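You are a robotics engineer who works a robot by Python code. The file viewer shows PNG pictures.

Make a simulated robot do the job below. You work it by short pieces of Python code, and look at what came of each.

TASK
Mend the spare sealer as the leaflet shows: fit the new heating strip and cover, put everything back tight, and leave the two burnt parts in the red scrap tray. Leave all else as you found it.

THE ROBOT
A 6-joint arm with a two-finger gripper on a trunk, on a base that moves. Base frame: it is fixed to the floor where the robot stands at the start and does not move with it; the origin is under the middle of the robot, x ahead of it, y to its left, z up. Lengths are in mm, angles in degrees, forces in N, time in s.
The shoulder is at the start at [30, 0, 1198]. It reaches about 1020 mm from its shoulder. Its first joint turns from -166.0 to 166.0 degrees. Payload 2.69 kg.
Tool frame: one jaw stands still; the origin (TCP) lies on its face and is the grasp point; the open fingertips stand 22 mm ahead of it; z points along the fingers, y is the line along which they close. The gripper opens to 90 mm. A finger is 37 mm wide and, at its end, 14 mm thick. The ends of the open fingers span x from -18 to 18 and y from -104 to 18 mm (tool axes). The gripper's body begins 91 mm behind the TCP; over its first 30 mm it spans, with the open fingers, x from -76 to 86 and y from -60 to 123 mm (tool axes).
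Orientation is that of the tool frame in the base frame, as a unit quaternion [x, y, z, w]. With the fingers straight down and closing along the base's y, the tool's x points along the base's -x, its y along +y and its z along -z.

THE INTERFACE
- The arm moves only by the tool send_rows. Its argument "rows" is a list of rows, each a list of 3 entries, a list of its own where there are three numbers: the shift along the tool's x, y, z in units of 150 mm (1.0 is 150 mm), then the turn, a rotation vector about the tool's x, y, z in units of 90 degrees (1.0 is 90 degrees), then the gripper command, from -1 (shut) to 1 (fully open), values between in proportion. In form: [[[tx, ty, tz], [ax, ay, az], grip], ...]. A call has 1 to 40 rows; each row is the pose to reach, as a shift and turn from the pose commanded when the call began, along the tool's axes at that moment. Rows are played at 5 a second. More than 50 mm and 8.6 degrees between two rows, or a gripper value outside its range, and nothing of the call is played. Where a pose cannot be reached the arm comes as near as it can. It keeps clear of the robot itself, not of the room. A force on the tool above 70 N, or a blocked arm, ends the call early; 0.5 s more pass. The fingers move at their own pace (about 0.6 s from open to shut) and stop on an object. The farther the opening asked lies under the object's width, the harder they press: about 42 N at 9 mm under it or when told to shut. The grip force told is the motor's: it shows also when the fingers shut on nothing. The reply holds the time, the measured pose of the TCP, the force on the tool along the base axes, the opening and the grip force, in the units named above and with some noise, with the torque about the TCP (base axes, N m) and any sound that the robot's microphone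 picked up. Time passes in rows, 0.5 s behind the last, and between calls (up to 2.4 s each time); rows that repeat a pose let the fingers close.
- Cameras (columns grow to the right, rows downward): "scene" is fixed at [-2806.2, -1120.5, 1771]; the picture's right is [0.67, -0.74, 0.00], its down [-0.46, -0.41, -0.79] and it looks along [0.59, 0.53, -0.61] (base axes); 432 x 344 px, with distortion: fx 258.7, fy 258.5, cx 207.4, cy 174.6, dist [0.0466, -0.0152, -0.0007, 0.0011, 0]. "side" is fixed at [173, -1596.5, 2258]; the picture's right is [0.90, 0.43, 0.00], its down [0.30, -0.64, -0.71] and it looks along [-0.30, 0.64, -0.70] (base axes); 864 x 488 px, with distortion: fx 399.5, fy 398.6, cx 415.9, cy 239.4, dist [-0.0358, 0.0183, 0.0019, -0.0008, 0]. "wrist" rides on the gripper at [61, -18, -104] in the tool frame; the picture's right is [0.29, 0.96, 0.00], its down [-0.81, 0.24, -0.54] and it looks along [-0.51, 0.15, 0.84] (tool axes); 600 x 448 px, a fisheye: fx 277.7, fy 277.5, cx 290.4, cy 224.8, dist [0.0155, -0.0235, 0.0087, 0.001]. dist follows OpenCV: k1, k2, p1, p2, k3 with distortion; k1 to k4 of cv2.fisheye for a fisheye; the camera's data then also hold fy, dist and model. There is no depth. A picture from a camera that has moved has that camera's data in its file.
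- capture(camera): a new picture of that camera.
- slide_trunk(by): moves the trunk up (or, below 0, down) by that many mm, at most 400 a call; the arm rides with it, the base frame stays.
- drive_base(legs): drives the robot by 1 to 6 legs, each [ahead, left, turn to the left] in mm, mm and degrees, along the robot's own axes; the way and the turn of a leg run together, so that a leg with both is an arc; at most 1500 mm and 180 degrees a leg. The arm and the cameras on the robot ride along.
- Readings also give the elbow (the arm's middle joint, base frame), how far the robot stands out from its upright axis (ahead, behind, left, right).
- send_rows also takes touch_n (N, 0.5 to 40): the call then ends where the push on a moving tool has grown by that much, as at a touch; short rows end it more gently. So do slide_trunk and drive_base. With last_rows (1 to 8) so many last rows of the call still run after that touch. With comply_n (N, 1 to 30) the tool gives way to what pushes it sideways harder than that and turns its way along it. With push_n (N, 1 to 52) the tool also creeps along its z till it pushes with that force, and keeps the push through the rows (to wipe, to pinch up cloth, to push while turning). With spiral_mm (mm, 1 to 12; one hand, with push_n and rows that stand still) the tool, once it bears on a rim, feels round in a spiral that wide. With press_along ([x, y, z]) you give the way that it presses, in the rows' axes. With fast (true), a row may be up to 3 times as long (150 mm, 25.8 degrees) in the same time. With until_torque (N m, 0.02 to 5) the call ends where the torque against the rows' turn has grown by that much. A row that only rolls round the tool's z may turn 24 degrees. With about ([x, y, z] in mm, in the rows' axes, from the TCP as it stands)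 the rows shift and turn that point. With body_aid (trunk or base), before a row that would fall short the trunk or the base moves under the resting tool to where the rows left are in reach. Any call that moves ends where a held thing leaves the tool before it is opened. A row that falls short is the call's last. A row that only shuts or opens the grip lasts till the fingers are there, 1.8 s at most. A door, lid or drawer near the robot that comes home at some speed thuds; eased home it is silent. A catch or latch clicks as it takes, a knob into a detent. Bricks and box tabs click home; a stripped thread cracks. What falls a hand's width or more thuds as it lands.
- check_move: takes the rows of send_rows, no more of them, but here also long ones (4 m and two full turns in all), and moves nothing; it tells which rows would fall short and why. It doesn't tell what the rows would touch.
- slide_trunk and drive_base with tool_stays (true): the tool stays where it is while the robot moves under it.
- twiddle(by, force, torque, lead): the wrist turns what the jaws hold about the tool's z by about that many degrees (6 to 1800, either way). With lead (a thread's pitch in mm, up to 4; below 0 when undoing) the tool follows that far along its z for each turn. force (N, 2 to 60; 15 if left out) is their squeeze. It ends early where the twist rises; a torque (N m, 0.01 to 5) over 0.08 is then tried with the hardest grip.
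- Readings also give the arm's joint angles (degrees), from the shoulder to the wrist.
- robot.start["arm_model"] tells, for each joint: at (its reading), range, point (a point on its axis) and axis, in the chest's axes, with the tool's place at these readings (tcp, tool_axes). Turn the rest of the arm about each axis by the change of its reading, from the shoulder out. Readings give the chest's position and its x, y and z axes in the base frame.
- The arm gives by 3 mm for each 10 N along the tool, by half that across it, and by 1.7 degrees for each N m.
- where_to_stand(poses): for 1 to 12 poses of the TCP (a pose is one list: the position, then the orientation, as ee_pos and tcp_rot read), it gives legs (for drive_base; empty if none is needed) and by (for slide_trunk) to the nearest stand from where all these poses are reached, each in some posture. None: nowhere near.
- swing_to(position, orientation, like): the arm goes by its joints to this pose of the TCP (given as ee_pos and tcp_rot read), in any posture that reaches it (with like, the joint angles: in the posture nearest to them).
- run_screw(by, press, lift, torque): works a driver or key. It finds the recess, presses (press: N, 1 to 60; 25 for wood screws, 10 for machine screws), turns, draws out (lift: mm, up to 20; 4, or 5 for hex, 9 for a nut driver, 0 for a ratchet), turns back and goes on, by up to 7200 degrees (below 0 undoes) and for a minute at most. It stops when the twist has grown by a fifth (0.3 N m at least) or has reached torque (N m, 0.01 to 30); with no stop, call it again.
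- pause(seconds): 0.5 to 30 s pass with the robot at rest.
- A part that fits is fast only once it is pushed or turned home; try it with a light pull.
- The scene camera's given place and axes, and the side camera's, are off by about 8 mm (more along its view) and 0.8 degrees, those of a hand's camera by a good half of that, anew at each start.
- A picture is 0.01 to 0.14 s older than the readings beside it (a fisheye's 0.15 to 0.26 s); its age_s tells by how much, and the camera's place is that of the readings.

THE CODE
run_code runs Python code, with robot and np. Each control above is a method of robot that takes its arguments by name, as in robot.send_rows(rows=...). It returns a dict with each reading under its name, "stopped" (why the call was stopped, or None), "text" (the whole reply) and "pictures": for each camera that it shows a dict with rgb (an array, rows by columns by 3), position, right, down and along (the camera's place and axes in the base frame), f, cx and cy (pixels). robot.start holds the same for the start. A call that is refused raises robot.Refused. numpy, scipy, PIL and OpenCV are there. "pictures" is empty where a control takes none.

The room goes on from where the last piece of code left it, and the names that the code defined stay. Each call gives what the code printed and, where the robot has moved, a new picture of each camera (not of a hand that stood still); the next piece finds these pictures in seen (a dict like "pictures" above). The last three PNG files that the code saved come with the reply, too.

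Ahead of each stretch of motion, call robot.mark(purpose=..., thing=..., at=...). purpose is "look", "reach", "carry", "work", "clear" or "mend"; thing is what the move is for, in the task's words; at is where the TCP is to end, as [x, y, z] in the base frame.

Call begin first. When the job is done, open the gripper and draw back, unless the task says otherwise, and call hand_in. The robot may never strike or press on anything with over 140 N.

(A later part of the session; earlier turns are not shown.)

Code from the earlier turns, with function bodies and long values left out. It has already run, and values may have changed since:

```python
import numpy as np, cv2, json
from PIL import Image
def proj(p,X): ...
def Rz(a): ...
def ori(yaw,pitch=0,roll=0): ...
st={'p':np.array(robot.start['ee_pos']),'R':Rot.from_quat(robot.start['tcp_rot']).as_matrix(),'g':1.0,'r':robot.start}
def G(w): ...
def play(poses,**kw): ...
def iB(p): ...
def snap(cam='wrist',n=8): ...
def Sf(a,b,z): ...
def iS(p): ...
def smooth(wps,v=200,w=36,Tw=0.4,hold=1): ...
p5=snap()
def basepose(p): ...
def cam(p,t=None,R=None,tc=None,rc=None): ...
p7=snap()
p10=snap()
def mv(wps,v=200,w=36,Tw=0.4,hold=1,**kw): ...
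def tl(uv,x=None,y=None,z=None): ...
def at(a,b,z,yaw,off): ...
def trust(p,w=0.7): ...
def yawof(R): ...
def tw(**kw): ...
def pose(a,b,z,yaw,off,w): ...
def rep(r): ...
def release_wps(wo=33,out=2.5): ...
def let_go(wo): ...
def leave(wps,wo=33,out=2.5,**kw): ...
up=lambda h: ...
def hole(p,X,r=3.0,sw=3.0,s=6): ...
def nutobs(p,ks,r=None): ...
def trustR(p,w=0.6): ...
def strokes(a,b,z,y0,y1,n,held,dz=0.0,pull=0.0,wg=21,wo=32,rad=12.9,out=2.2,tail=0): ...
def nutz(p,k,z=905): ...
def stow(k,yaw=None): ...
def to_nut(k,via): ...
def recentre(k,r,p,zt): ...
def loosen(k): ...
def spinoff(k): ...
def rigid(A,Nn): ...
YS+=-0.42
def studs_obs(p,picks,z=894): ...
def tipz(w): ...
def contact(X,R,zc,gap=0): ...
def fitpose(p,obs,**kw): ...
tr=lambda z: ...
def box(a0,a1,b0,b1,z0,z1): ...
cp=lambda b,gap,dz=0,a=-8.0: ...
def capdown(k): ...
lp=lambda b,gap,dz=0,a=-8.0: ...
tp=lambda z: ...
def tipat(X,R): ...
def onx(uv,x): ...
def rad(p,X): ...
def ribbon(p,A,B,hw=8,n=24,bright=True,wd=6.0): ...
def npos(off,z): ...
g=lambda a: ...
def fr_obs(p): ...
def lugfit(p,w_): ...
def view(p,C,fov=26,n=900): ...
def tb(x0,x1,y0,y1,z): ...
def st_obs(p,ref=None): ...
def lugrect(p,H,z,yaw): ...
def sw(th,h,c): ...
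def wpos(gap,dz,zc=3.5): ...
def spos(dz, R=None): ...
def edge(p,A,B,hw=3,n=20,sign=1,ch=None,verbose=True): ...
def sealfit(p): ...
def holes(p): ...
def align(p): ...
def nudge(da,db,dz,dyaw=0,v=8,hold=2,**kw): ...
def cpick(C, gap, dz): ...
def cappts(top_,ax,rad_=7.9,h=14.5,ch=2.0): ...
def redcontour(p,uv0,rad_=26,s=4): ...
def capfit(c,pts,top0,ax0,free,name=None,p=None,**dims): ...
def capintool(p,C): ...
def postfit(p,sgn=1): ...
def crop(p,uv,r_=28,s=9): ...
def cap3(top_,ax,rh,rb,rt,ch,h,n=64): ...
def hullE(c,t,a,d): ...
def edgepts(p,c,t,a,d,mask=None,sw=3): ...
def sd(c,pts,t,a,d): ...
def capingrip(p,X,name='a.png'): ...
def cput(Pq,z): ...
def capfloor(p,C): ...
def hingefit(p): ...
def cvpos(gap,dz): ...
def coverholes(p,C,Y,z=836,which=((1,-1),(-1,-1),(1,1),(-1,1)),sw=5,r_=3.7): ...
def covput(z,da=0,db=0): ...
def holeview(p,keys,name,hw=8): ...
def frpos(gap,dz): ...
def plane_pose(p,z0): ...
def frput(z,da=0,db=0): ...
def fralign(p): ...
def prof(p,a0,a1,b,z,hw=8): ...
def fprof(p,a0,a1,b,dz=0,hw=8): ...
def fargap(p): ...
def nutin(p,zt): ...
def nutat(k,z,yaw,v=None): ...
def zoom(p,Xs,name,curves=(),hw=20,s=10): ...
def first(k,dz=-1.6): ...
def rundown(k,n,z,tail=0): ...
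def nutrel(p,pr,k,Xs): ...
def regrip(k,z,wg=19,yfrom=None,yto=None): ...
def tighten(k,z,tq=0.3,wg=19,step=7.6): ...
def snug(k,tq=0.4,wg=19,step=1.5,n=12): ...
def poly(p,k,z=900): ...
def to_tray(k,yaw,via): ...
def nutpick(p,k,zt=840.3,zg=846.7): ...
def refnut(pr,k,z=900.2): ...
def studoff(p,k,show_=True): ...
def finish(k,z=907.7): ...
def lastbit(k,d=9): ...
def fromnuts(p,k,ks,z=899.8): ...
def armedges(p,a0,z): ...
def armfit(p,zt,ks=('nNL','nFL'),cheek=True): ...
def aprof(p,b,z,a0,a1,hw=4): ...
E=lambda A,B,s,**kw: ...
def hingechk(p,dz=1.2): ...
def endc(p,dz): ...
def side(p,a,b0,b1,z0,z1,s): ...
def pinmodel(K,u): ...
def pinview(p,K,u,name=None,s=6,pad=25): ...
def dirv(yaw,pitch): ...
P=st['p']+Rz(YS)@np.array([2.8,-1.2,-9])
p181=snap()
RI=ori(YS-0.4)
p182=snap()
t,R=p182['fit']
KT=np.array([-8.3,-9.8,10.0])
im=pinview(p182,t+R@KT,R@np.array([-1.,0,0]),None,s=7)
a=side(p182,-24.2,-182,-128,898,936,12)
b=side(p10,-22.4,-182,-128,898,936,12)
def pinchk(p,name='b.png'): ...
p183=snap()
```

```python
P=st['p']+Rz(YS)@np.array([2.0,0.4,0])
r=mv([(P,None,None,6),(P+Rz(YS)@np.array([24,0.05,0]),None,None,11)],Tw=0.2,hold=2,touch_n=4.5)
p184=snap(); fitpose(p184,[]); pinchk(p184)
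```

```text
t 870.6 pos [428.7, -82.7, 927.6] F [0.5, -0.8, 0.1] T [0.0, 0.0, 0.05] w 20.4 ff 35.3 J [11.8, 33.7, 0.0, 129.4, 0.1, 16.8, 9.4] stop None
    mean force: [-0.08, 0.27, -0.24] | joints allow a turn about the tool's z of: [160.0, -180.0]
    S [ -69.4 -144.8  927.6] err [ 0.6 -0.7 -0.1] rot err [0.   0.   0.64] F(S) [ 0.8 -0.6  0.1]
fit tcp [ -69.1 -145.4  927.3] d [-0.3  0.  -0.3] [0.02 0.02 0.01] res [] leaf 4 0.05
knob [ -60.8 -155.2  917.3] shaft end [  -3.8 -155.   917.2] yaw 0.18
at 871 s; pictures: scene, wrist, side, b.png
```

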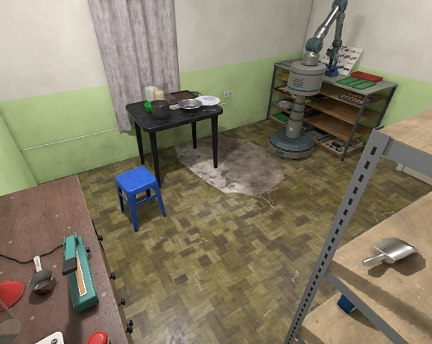

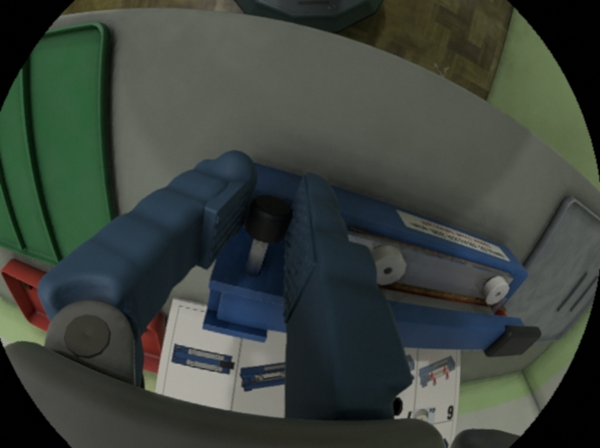

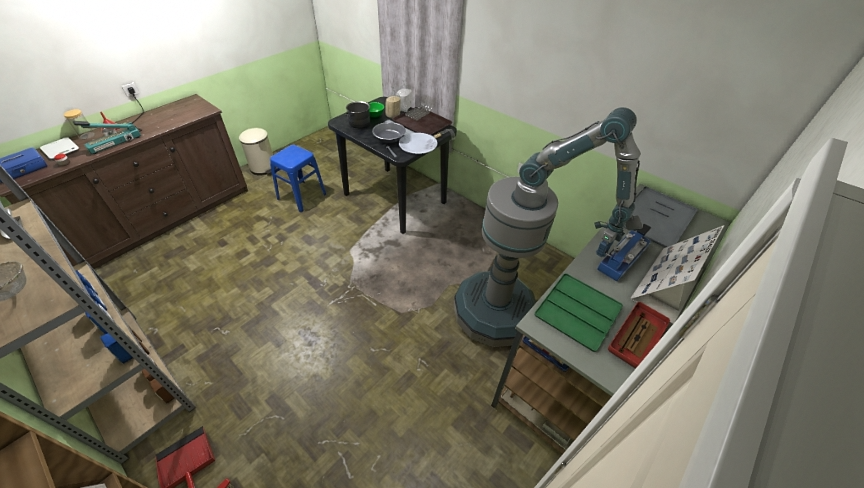

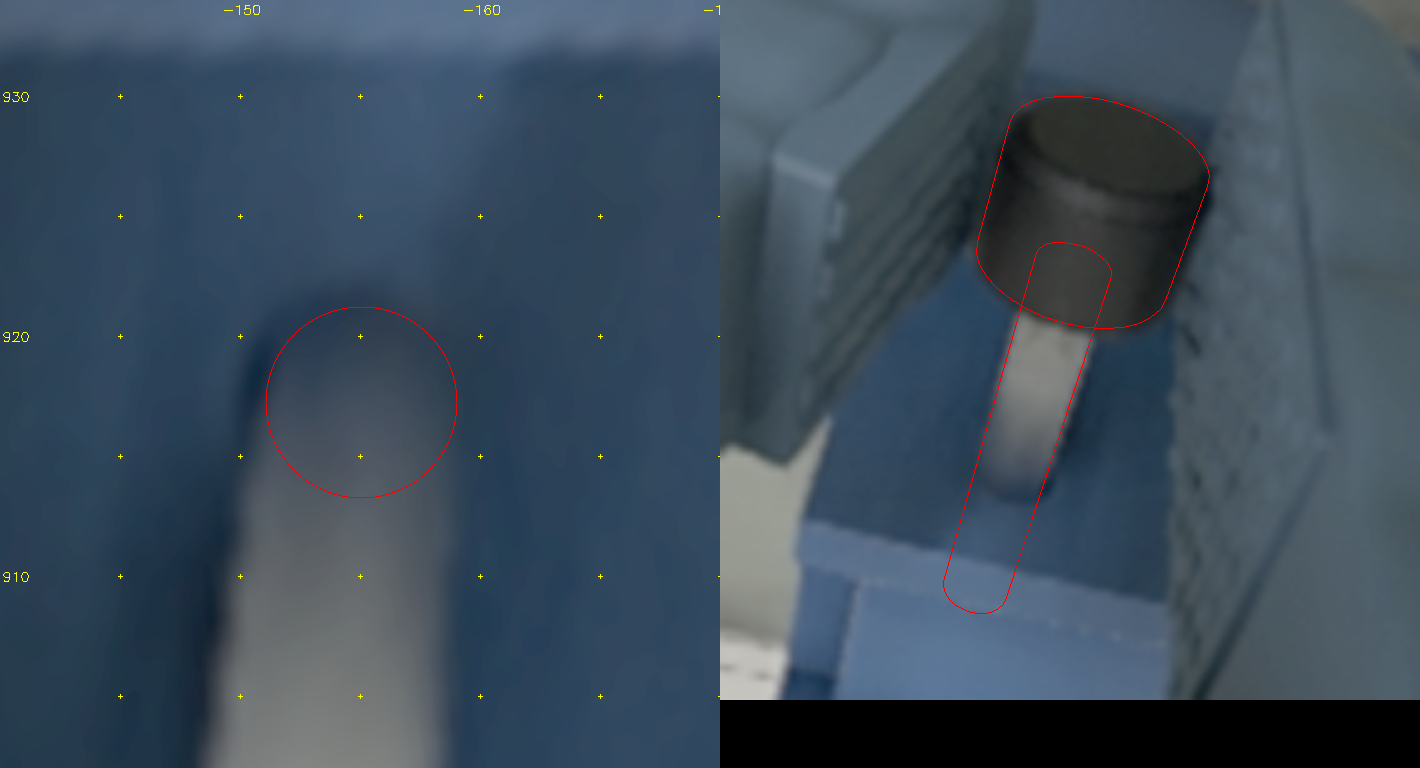

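```python
r=mv([(st['p']+Rz(YS)@np.array([25.2,0.05,0]),None,None,12)],Tw=0.2,hold=2,touch_n=4.5)
p185=snap(); fitpose(p185,[]); pinchk(p185)
Image.fromarray(np.hstack([cv2.resize(g(p['rgb'][150:340,180:330]),(750,950),interpolation=cv2.INTER_CUBIC) for p in (p185,p7)])).save('a.png')
```

```text
t 873.6 pos [452.7, -91.7, 925.5] F [-0.7, 0.3, 0.1] T [-0.03, -0.03, 0.02] w 20.4 ff 35.0 J [12.3, 35.3, 0.0, 125.2, 0.1, 19.2, 8.9] stop None
    mean force: [-0.08, 0.17, 0.44] | joints allow a turn about the tool's z of: [160.0, -180.0]
    S [ -43.8 -144.3  925.5] err [ 1.  -0.3 -2.2] rot err [ 0.02 -0.11  0.64] F(S) [-0.8  0.   0.1]
fit tcp [ -44.  -145.1  926. ] d [-0.5 -0.4 -0.2] [ 0.03  0.01 -0.02] res [] leaf 4 0.09
knob [ -35.6 -154.9  916. ] shaft end [  21.4 -154.7  916. ] yaw 0.19
at 874 s; pictures: scene, wrist, side, b.png, a.png
```

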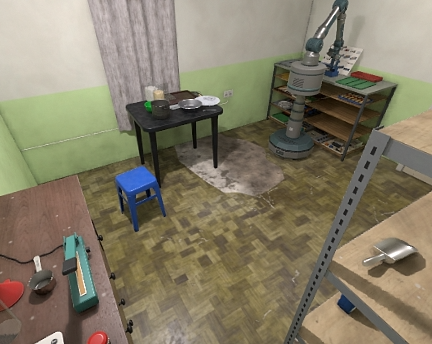

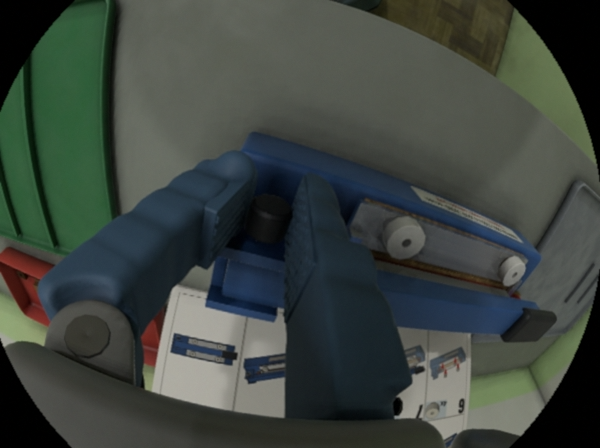

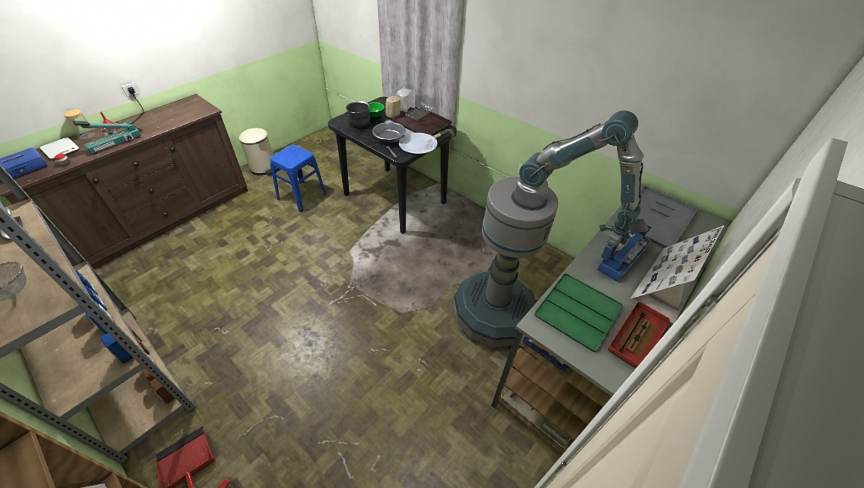

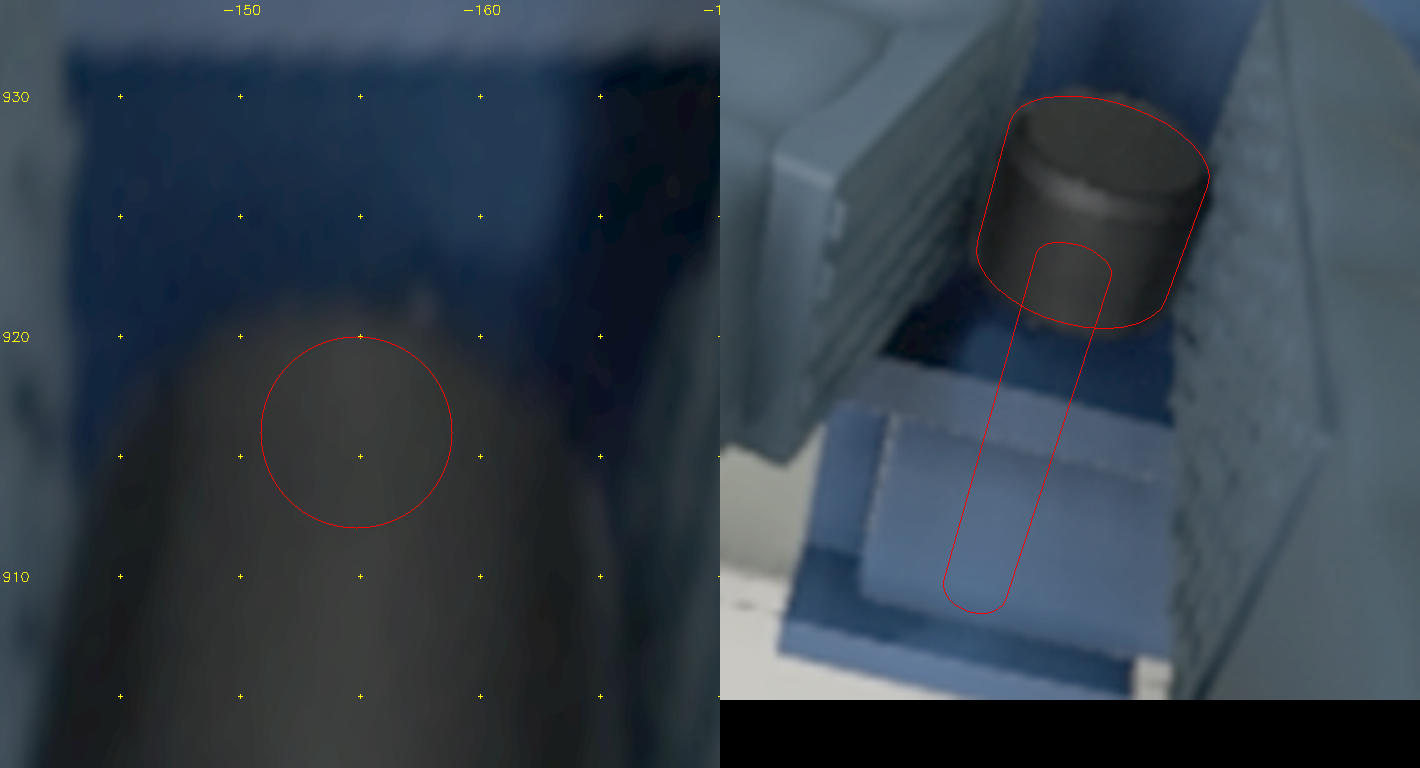

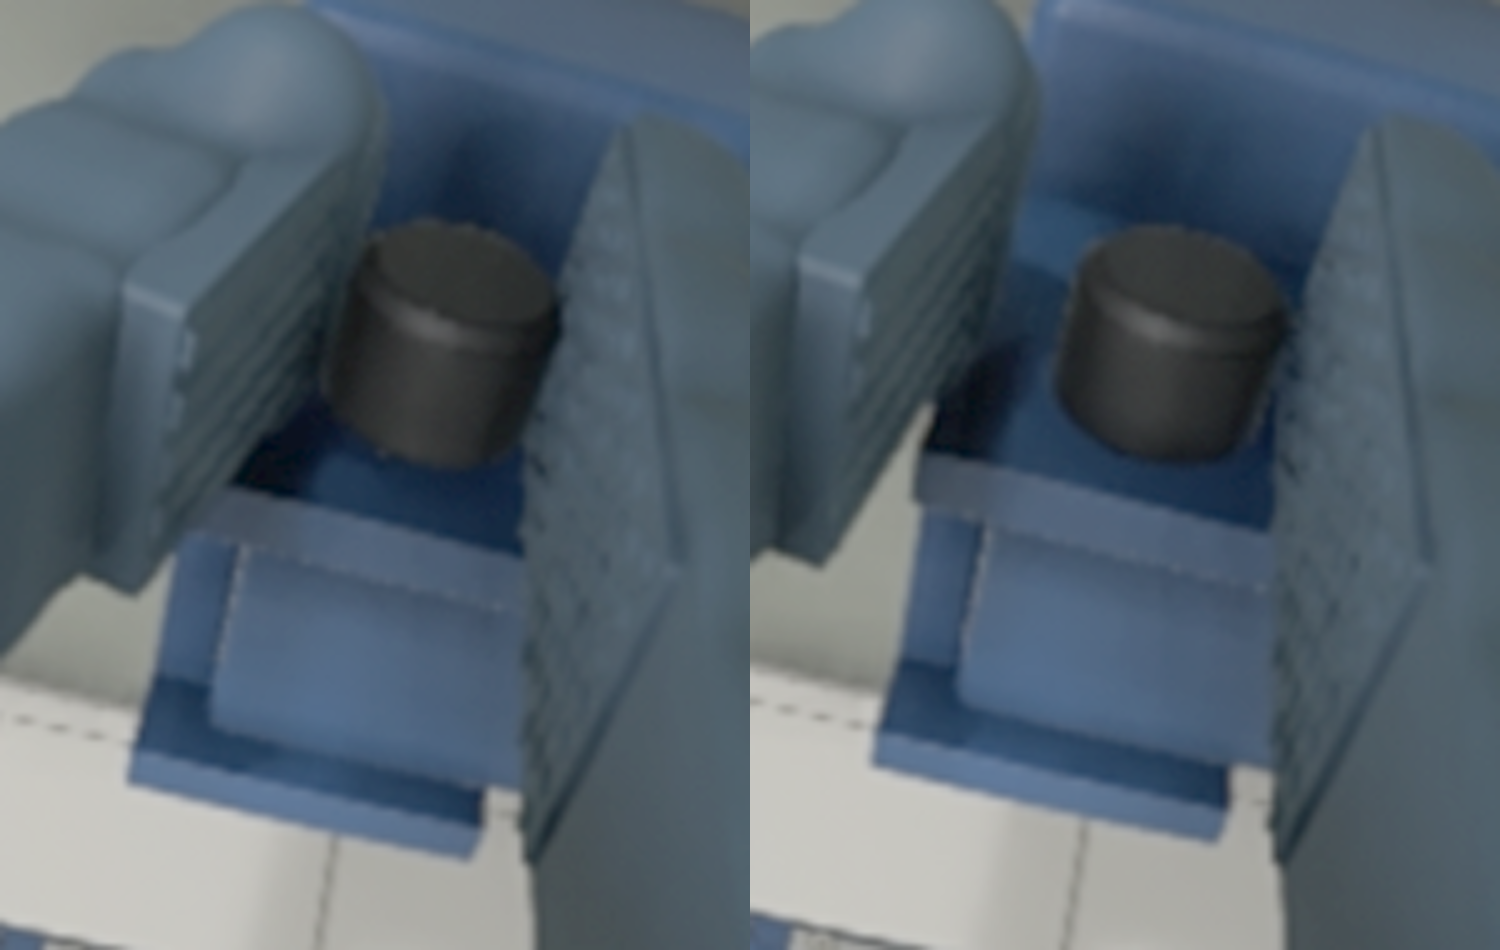

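```python
robot.mark(purpose='work',thing='hinge pin',at=Sf(-56.5,-161,921).tolist())
p0,R_=st['p'].copy(),st['R'].copy(); S=lambda a,b,z:p0+Rz(YS)@np.array([a,b,z])
ps=[(p0,R_,G(22)),(p0,R_,G(27)),(S(-0.5,2,0),R_,G(28))]; keep=(st['p'],st['g']); st['p'],st['g']=ps[-1][0],G(28)
ps+=smooth([(S(-22,2,-2),None,None,45),(S(-24,-8,-5),None,None,45),(S(-22,-16,-6),None,None,35)],Tw=0.2,hold=0); st['p'],st['g']=keep
r=play(ps); rep(r)
r=mv([(S(-8.5,-16,-6),None,None,6)],Tw=0.2,hold=1,touch_n=4)
p186=snap(); fitpose(p186,[]); Image.fromarray(g(p186['rgb'])).resize((1200,896),Image.BICUBIC).save('a.png')
```

```text
t 876.4 pos [426.4, -99.1, 921.6] F [0.2, 0.3, 0.0] T [-0.02, 0.0, -0.01] w 27.2 ff 0.0 J [14.2, 34.6, 0.0, 129.2, 0.3, 16.0, 6.8] stop None
    joints allow a turn about the tool's z of: [160.0, -180.0]
    yaw 0.2 centre [ -65.5 -173.8  921.6] meanF(S) None
t 879.4 pos [435.3, -102.4, 921.3] F [-2.0, 0.4, -0.9] T [-0.01, -0.02, 0.0] w 27.2 ff 0.0 J [14.2, 35.3, 0.0, 127.5, 0.1, 17.1, 7.0] stop stopped in row 13: the force on the tool changed by as much as was asked; the commanded pose now lies on the row's line, as far along as the tool got
    joints allow a turn about the tool's z of: [160.0, -180.0] | stopped in row 13: the force on the tool changed by as much as was asked; the commanded pose now lies on the row's line, as far along as the tool got
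    S [ -56.  -160.7  921.3] err [-2.7 -0.7 -0.4] rot err [0.   0.   0.64] F(S) [-2.  -0.4 -0.9]
fit tcp [ -55.9 -161.2  920.6] d [-0.2 -0.3 -0.4] [ 0.04  0.02 -0.04] res [] leaf 5 0.05
at 879 s; pictures: scene, wrist, side, a.png
```

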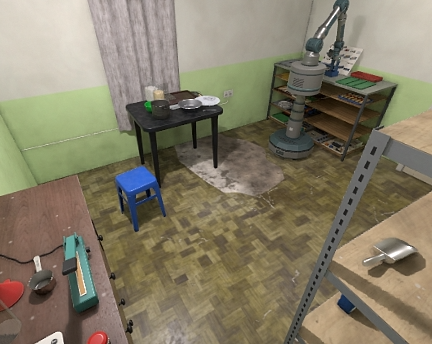

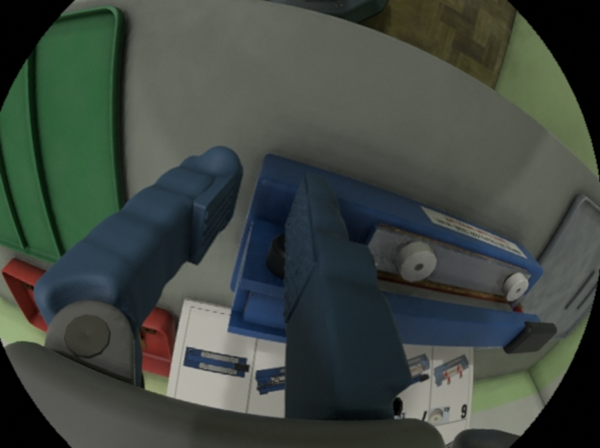

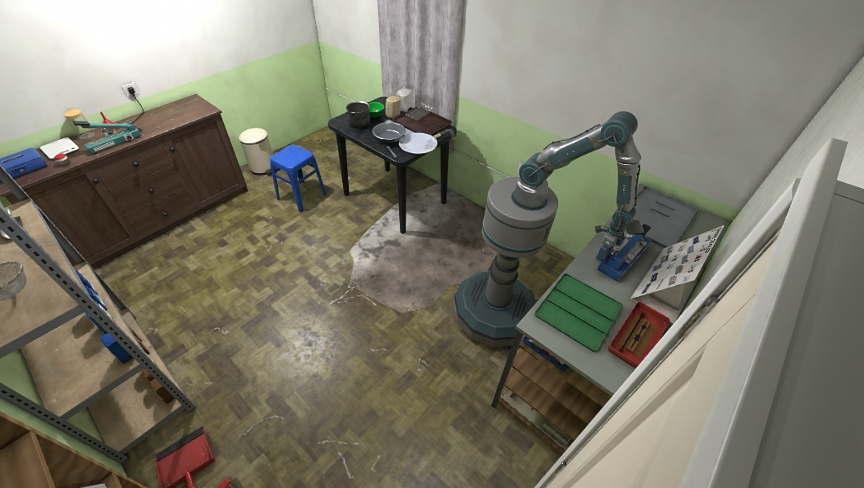

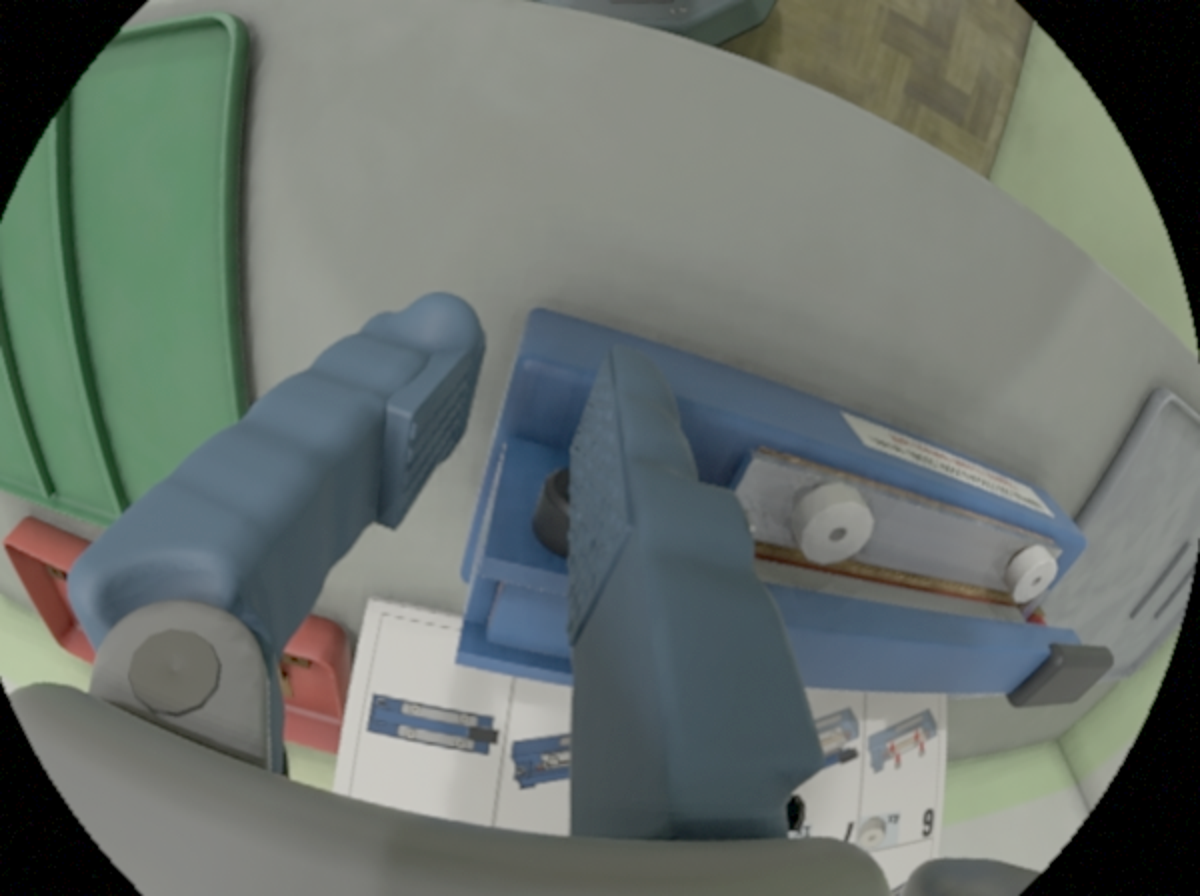

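```python
robot.mark(purpose='clear',thing='hinge pin',at=Sf(-50,-139,962).tolist())
r=mv([(st['p']+Rz(YS)@np.array([-8,0,1]),None,None,40),(Sf(-66,-156,945),None,G(40),90),(Sf(-50,-139,962),None,G(55),90)],hold=2)
p187=snap(); fitpose(p187,[])
def knobview(p,da):
    cs=pinmodel(Sf(-31.2+da,-155,917),dirv(0,0)); X=Sf(-25+da,-155,922); u=proj(cam(p),X); b=(u-40).astype(int); im=cv2.resize(g(p['rgb'][b[1]:b[1]+80,b[0]:b[0]+80]),(720,720),interpolation=cv2.INTER_CUBIC)
    for c in cs[:2]+[[Sf(-24.2+da,-135,931.5),Sf(-24.2+da,-176,931.5),Sf(-17.3+da,-176,931.5),Sf(-17.3+da,-135,931.5)]]: cv2.polylines(im,[np.int32((proj(cam(p),np.array(c))-b+.5)*9)],True,(255,0,0),1)
    return im
Image.fromarray(np.hstack([knobview(p187,0),knobview(p5,1.6)])).save('a.png')
Image.fromarray(g(p187['rgb'])).resize((1200,896),Image.BICUBIC).save('b.png')
```

```text
t 881.6 pos [447.3, -86.3, 962.2] F [0.4, 0.2, 0.6] T [0.01, 0.0, 0.02] w 54.7 ff 0.0 J [11.8, 30.1, 0.0, 126.4, 0.7, 23.2, 8.8] stop None
    mean force: [0.01, 0.06, -0.16] | joints allow a turn about the tool's z of: [160.0, -180.0]
    S [ -50.8 -141.3  962.2] err [-0.8 -2.3  0.2] rot err [ 0.25 -0.07  0.64] F(S) [0.3 0.3 0.6]
fit tcp [ -50.7 -141.6  961.8] d [0.2 0.1 0.1] [ 0.03 -0.02 -0.03] res [] leaf 6 0.08
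at 882 s; pictures: scene, wrist, side, a.png, b.png
```

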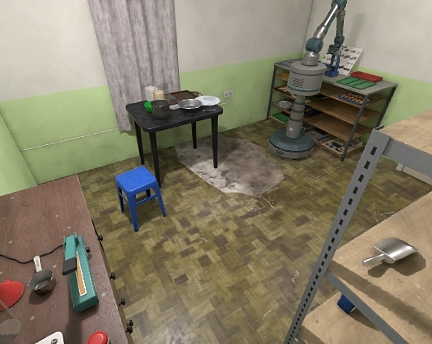

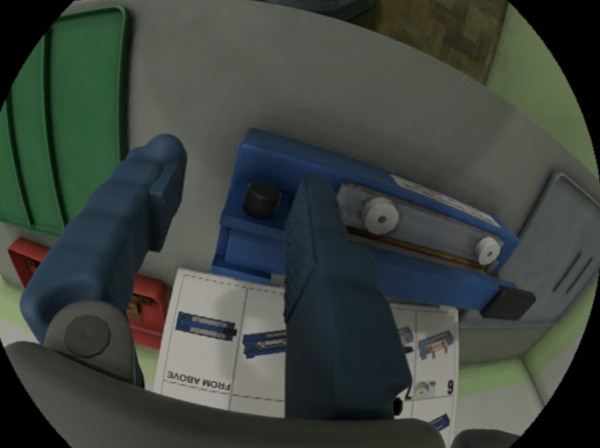

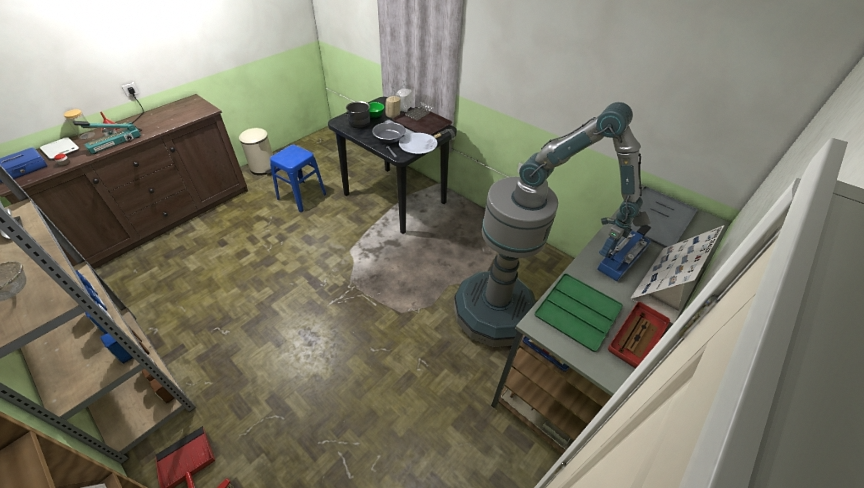

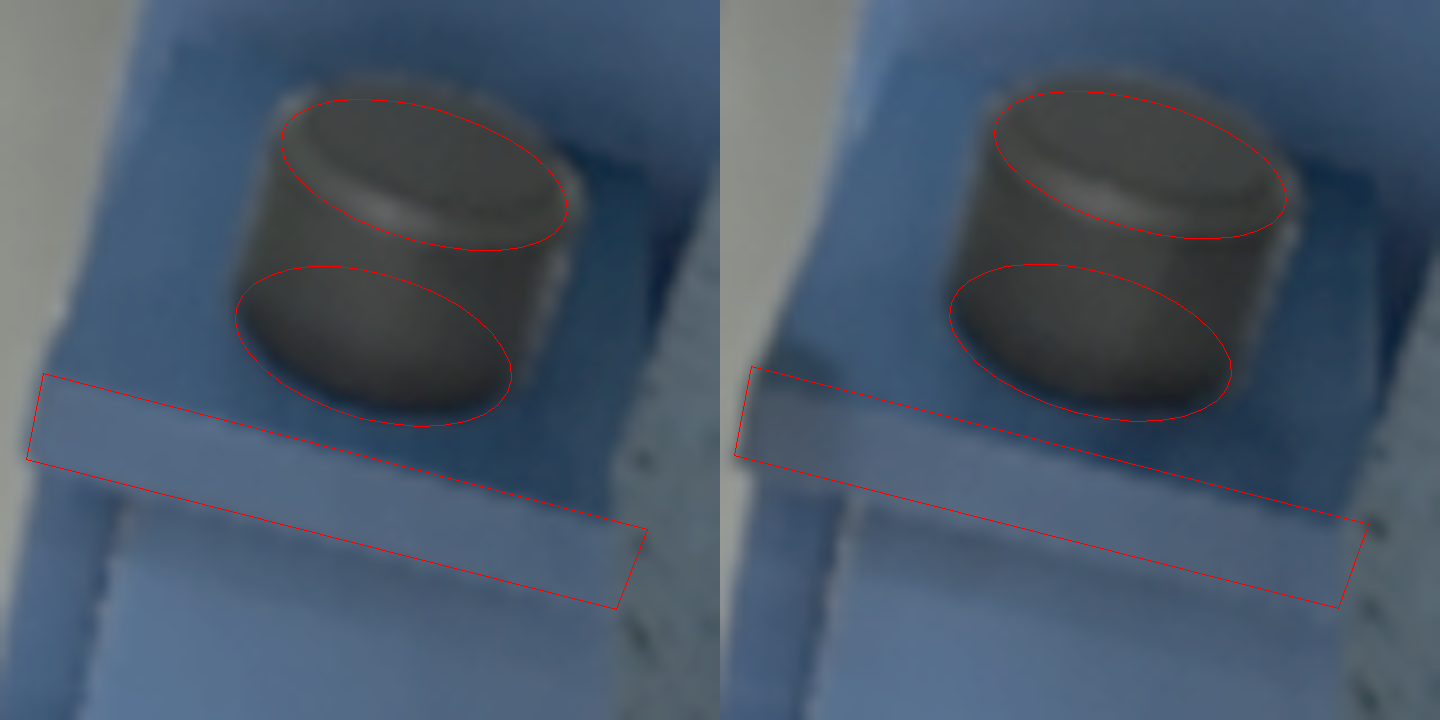

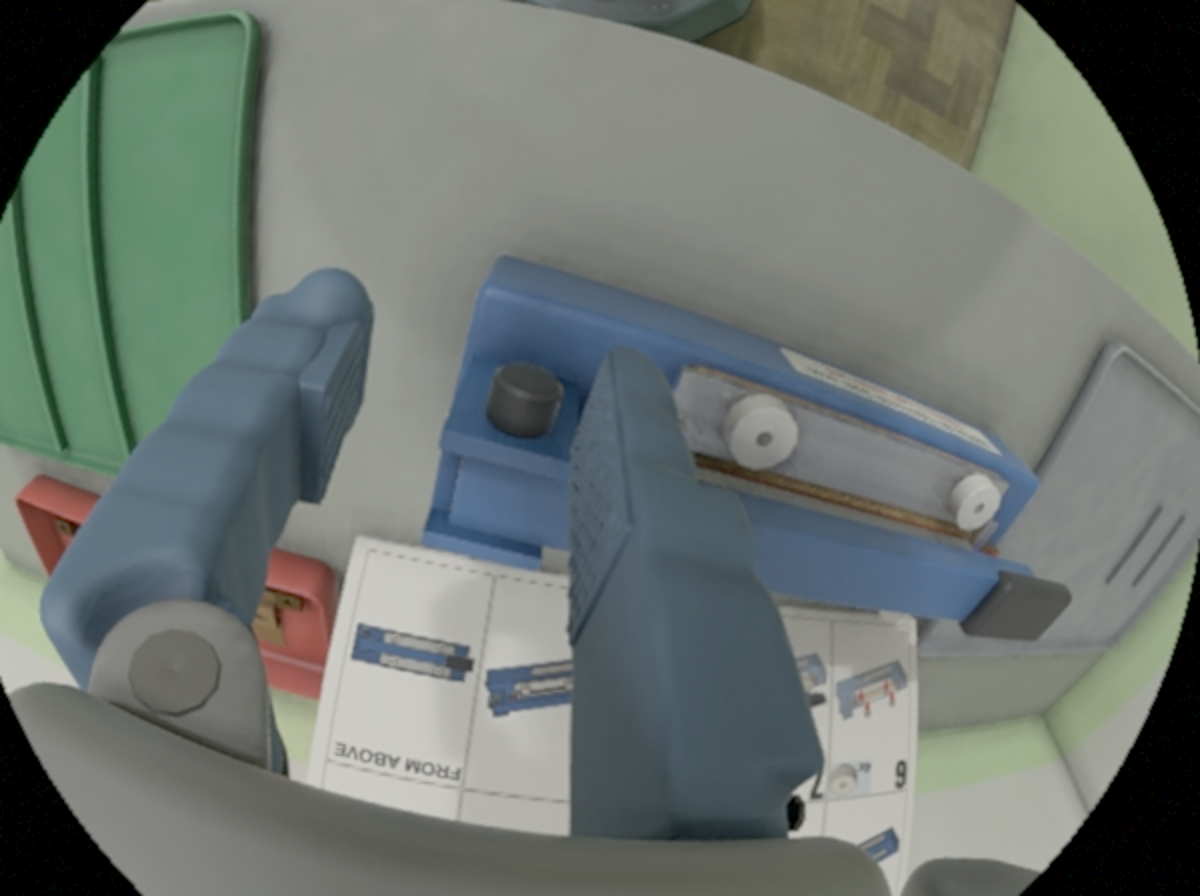

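```python
robot.mark(purpose='clear',thing='spare sealer',at=Sf(-85,-150,1085).tolist())
r=mv([(Sf(-58,-141,1010),None,G(75),140),(Sf(-85,-150,1085),None,1.0,160)],hold=1)
p188=snap(); Image.fromarray(g(p188['rgb'])).resize((1200,896),Image.BICUBIC).save('a.png')
sd=np.mean([robot.capture(camera='side')['pictures']['side']['rgb'] for i in range(8)],axis=0).astype(np.uint8); s0=robot.start['pictures']['side']['rgb']
Image.fromarray(np.hstack([cv2.resize(x[170:390,510:750],(840,770),interpolation=cv2.INTER_CUBIC) for x in (s0,sd)])).save('b.png')
Image.fromarray(np.vstack([s0,sd])).save('c.png')
```

```text
t 883.5 pos [412.0, -82.8, 1086.0] F [0.5, -0.8, -0.3] T [0.0, -0.02, -0.03] w 88.6 ff 0.0 J [12.4, 11.1, 0.0, 129.4, 0.5, 39.1, 8.6] stop None
    joints allow a turn about the tool's z of: [160.0, -180.0]
    S [ -84.9 -151.  1086. ] err [ 0.1 -1.   1. ] rot err [ 0.27 -0.18  0.64] F(S) [ 0.8 -0.6 -0.3]
at 883 s; pictures: scene, wrist, side, a.png, b.png, c.png
```

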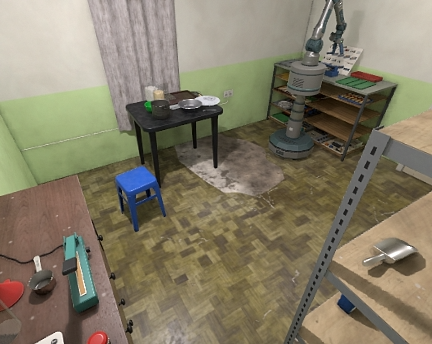

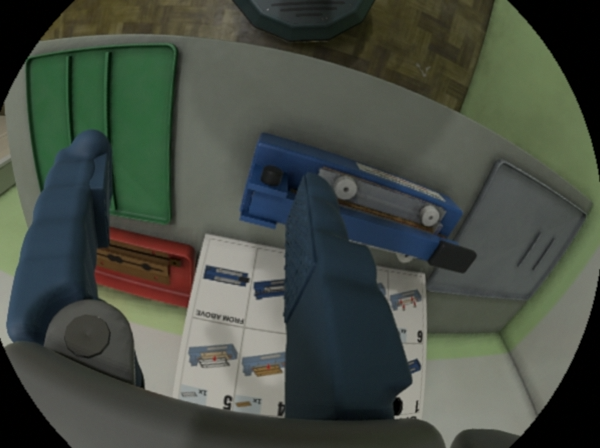

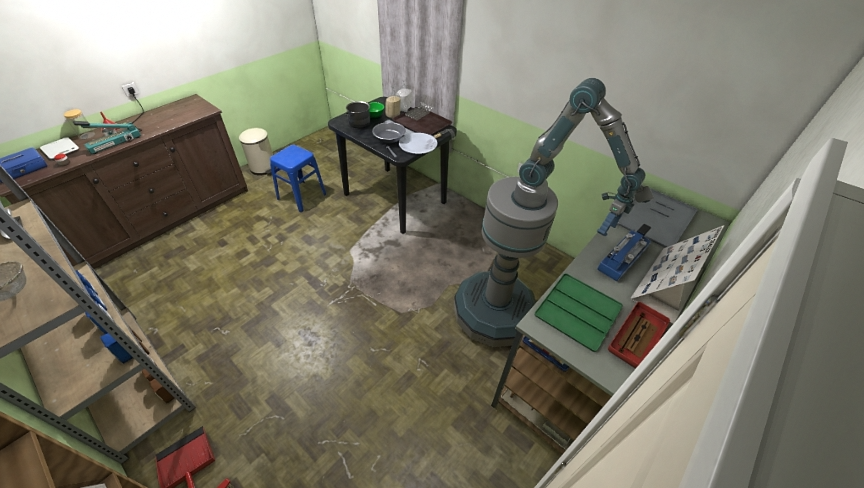

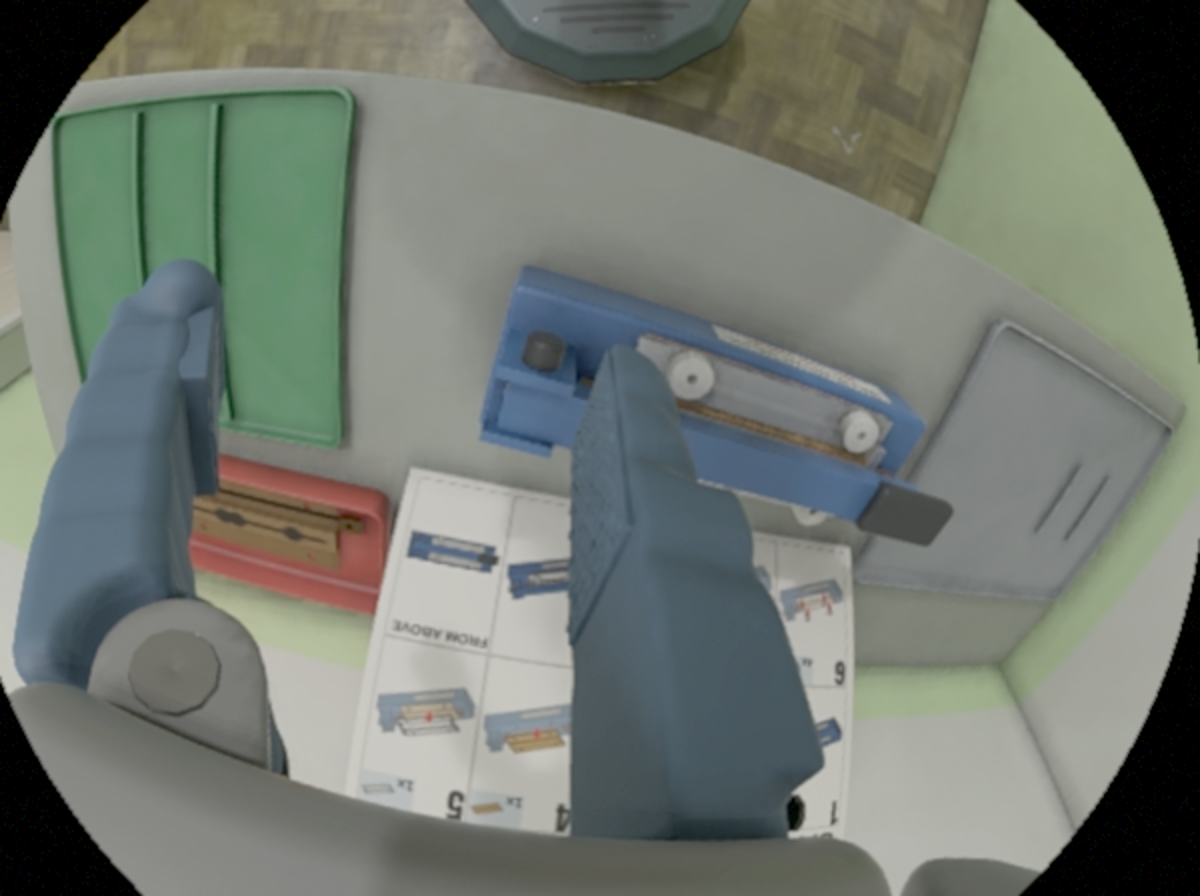

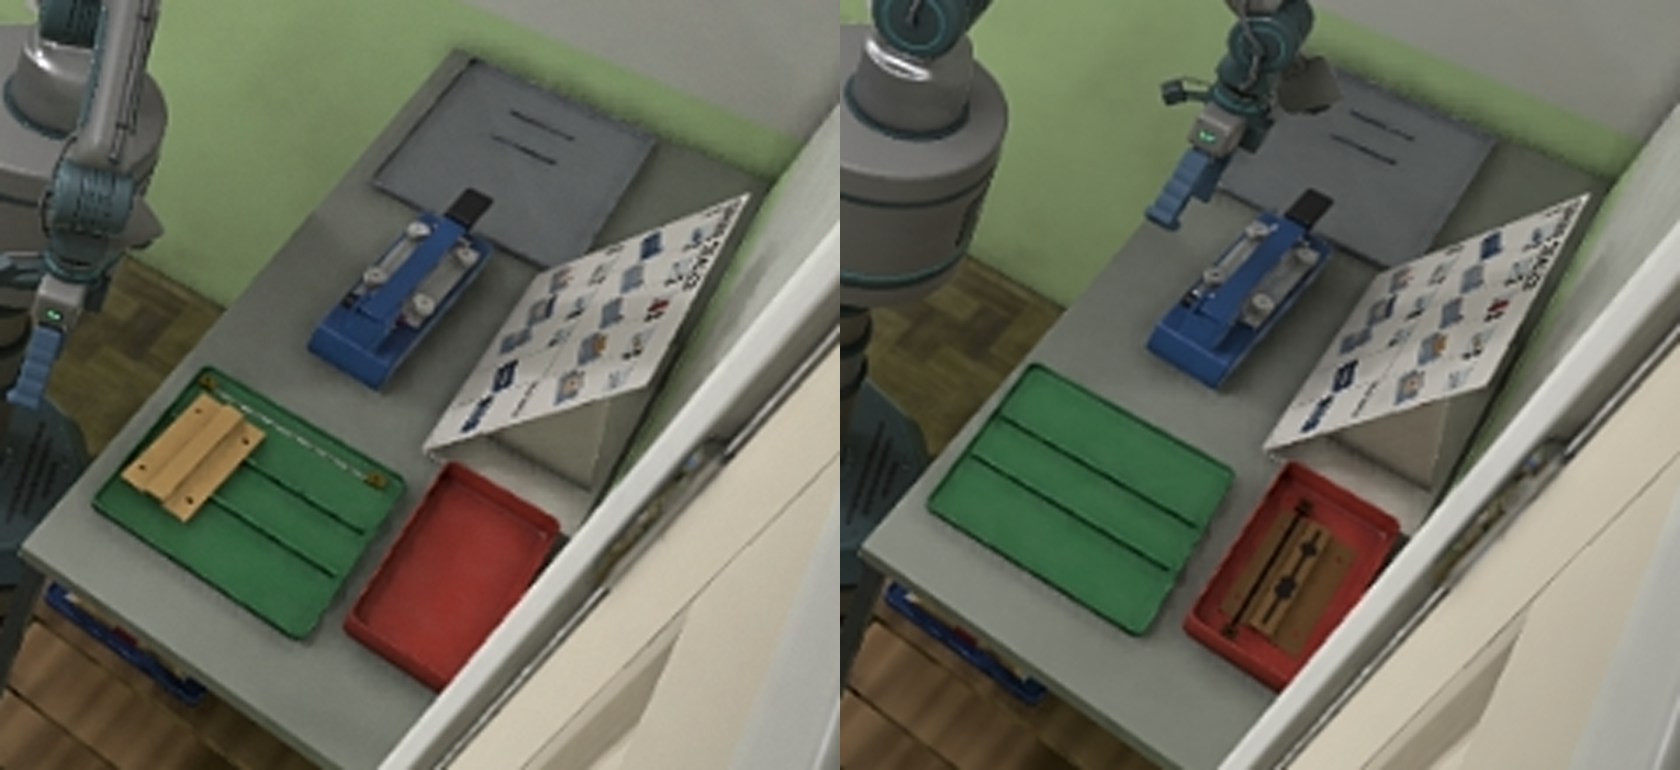

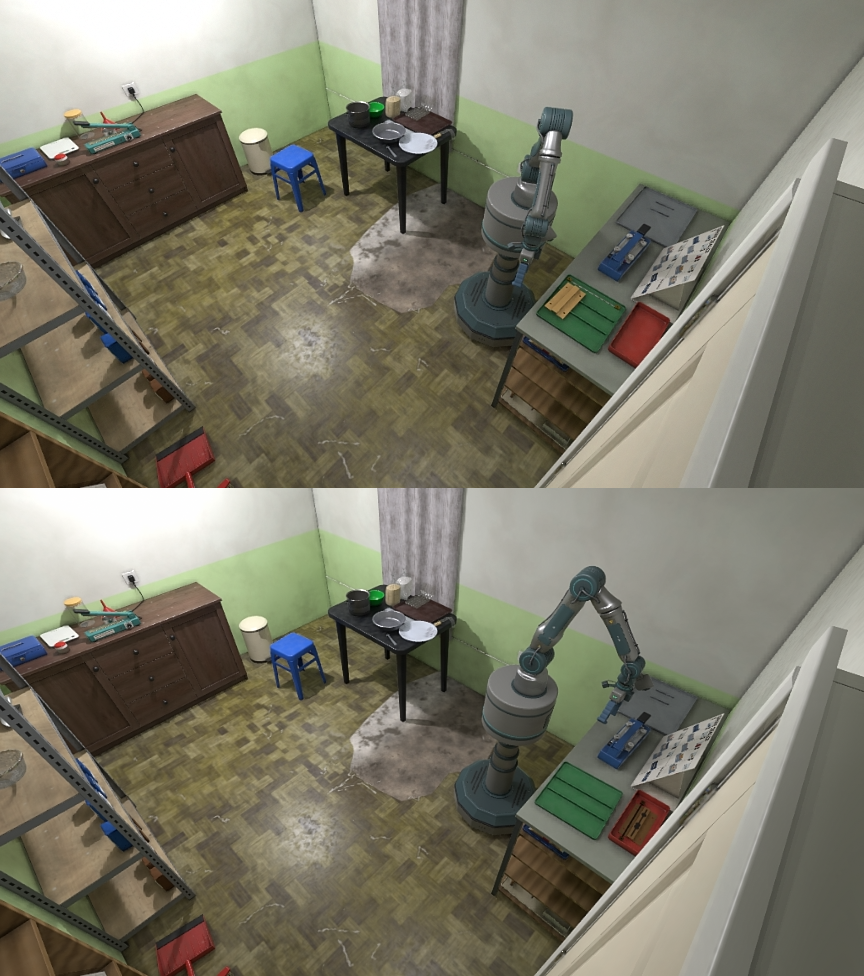

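Request:
hand_in()

```text
Handed in.
```

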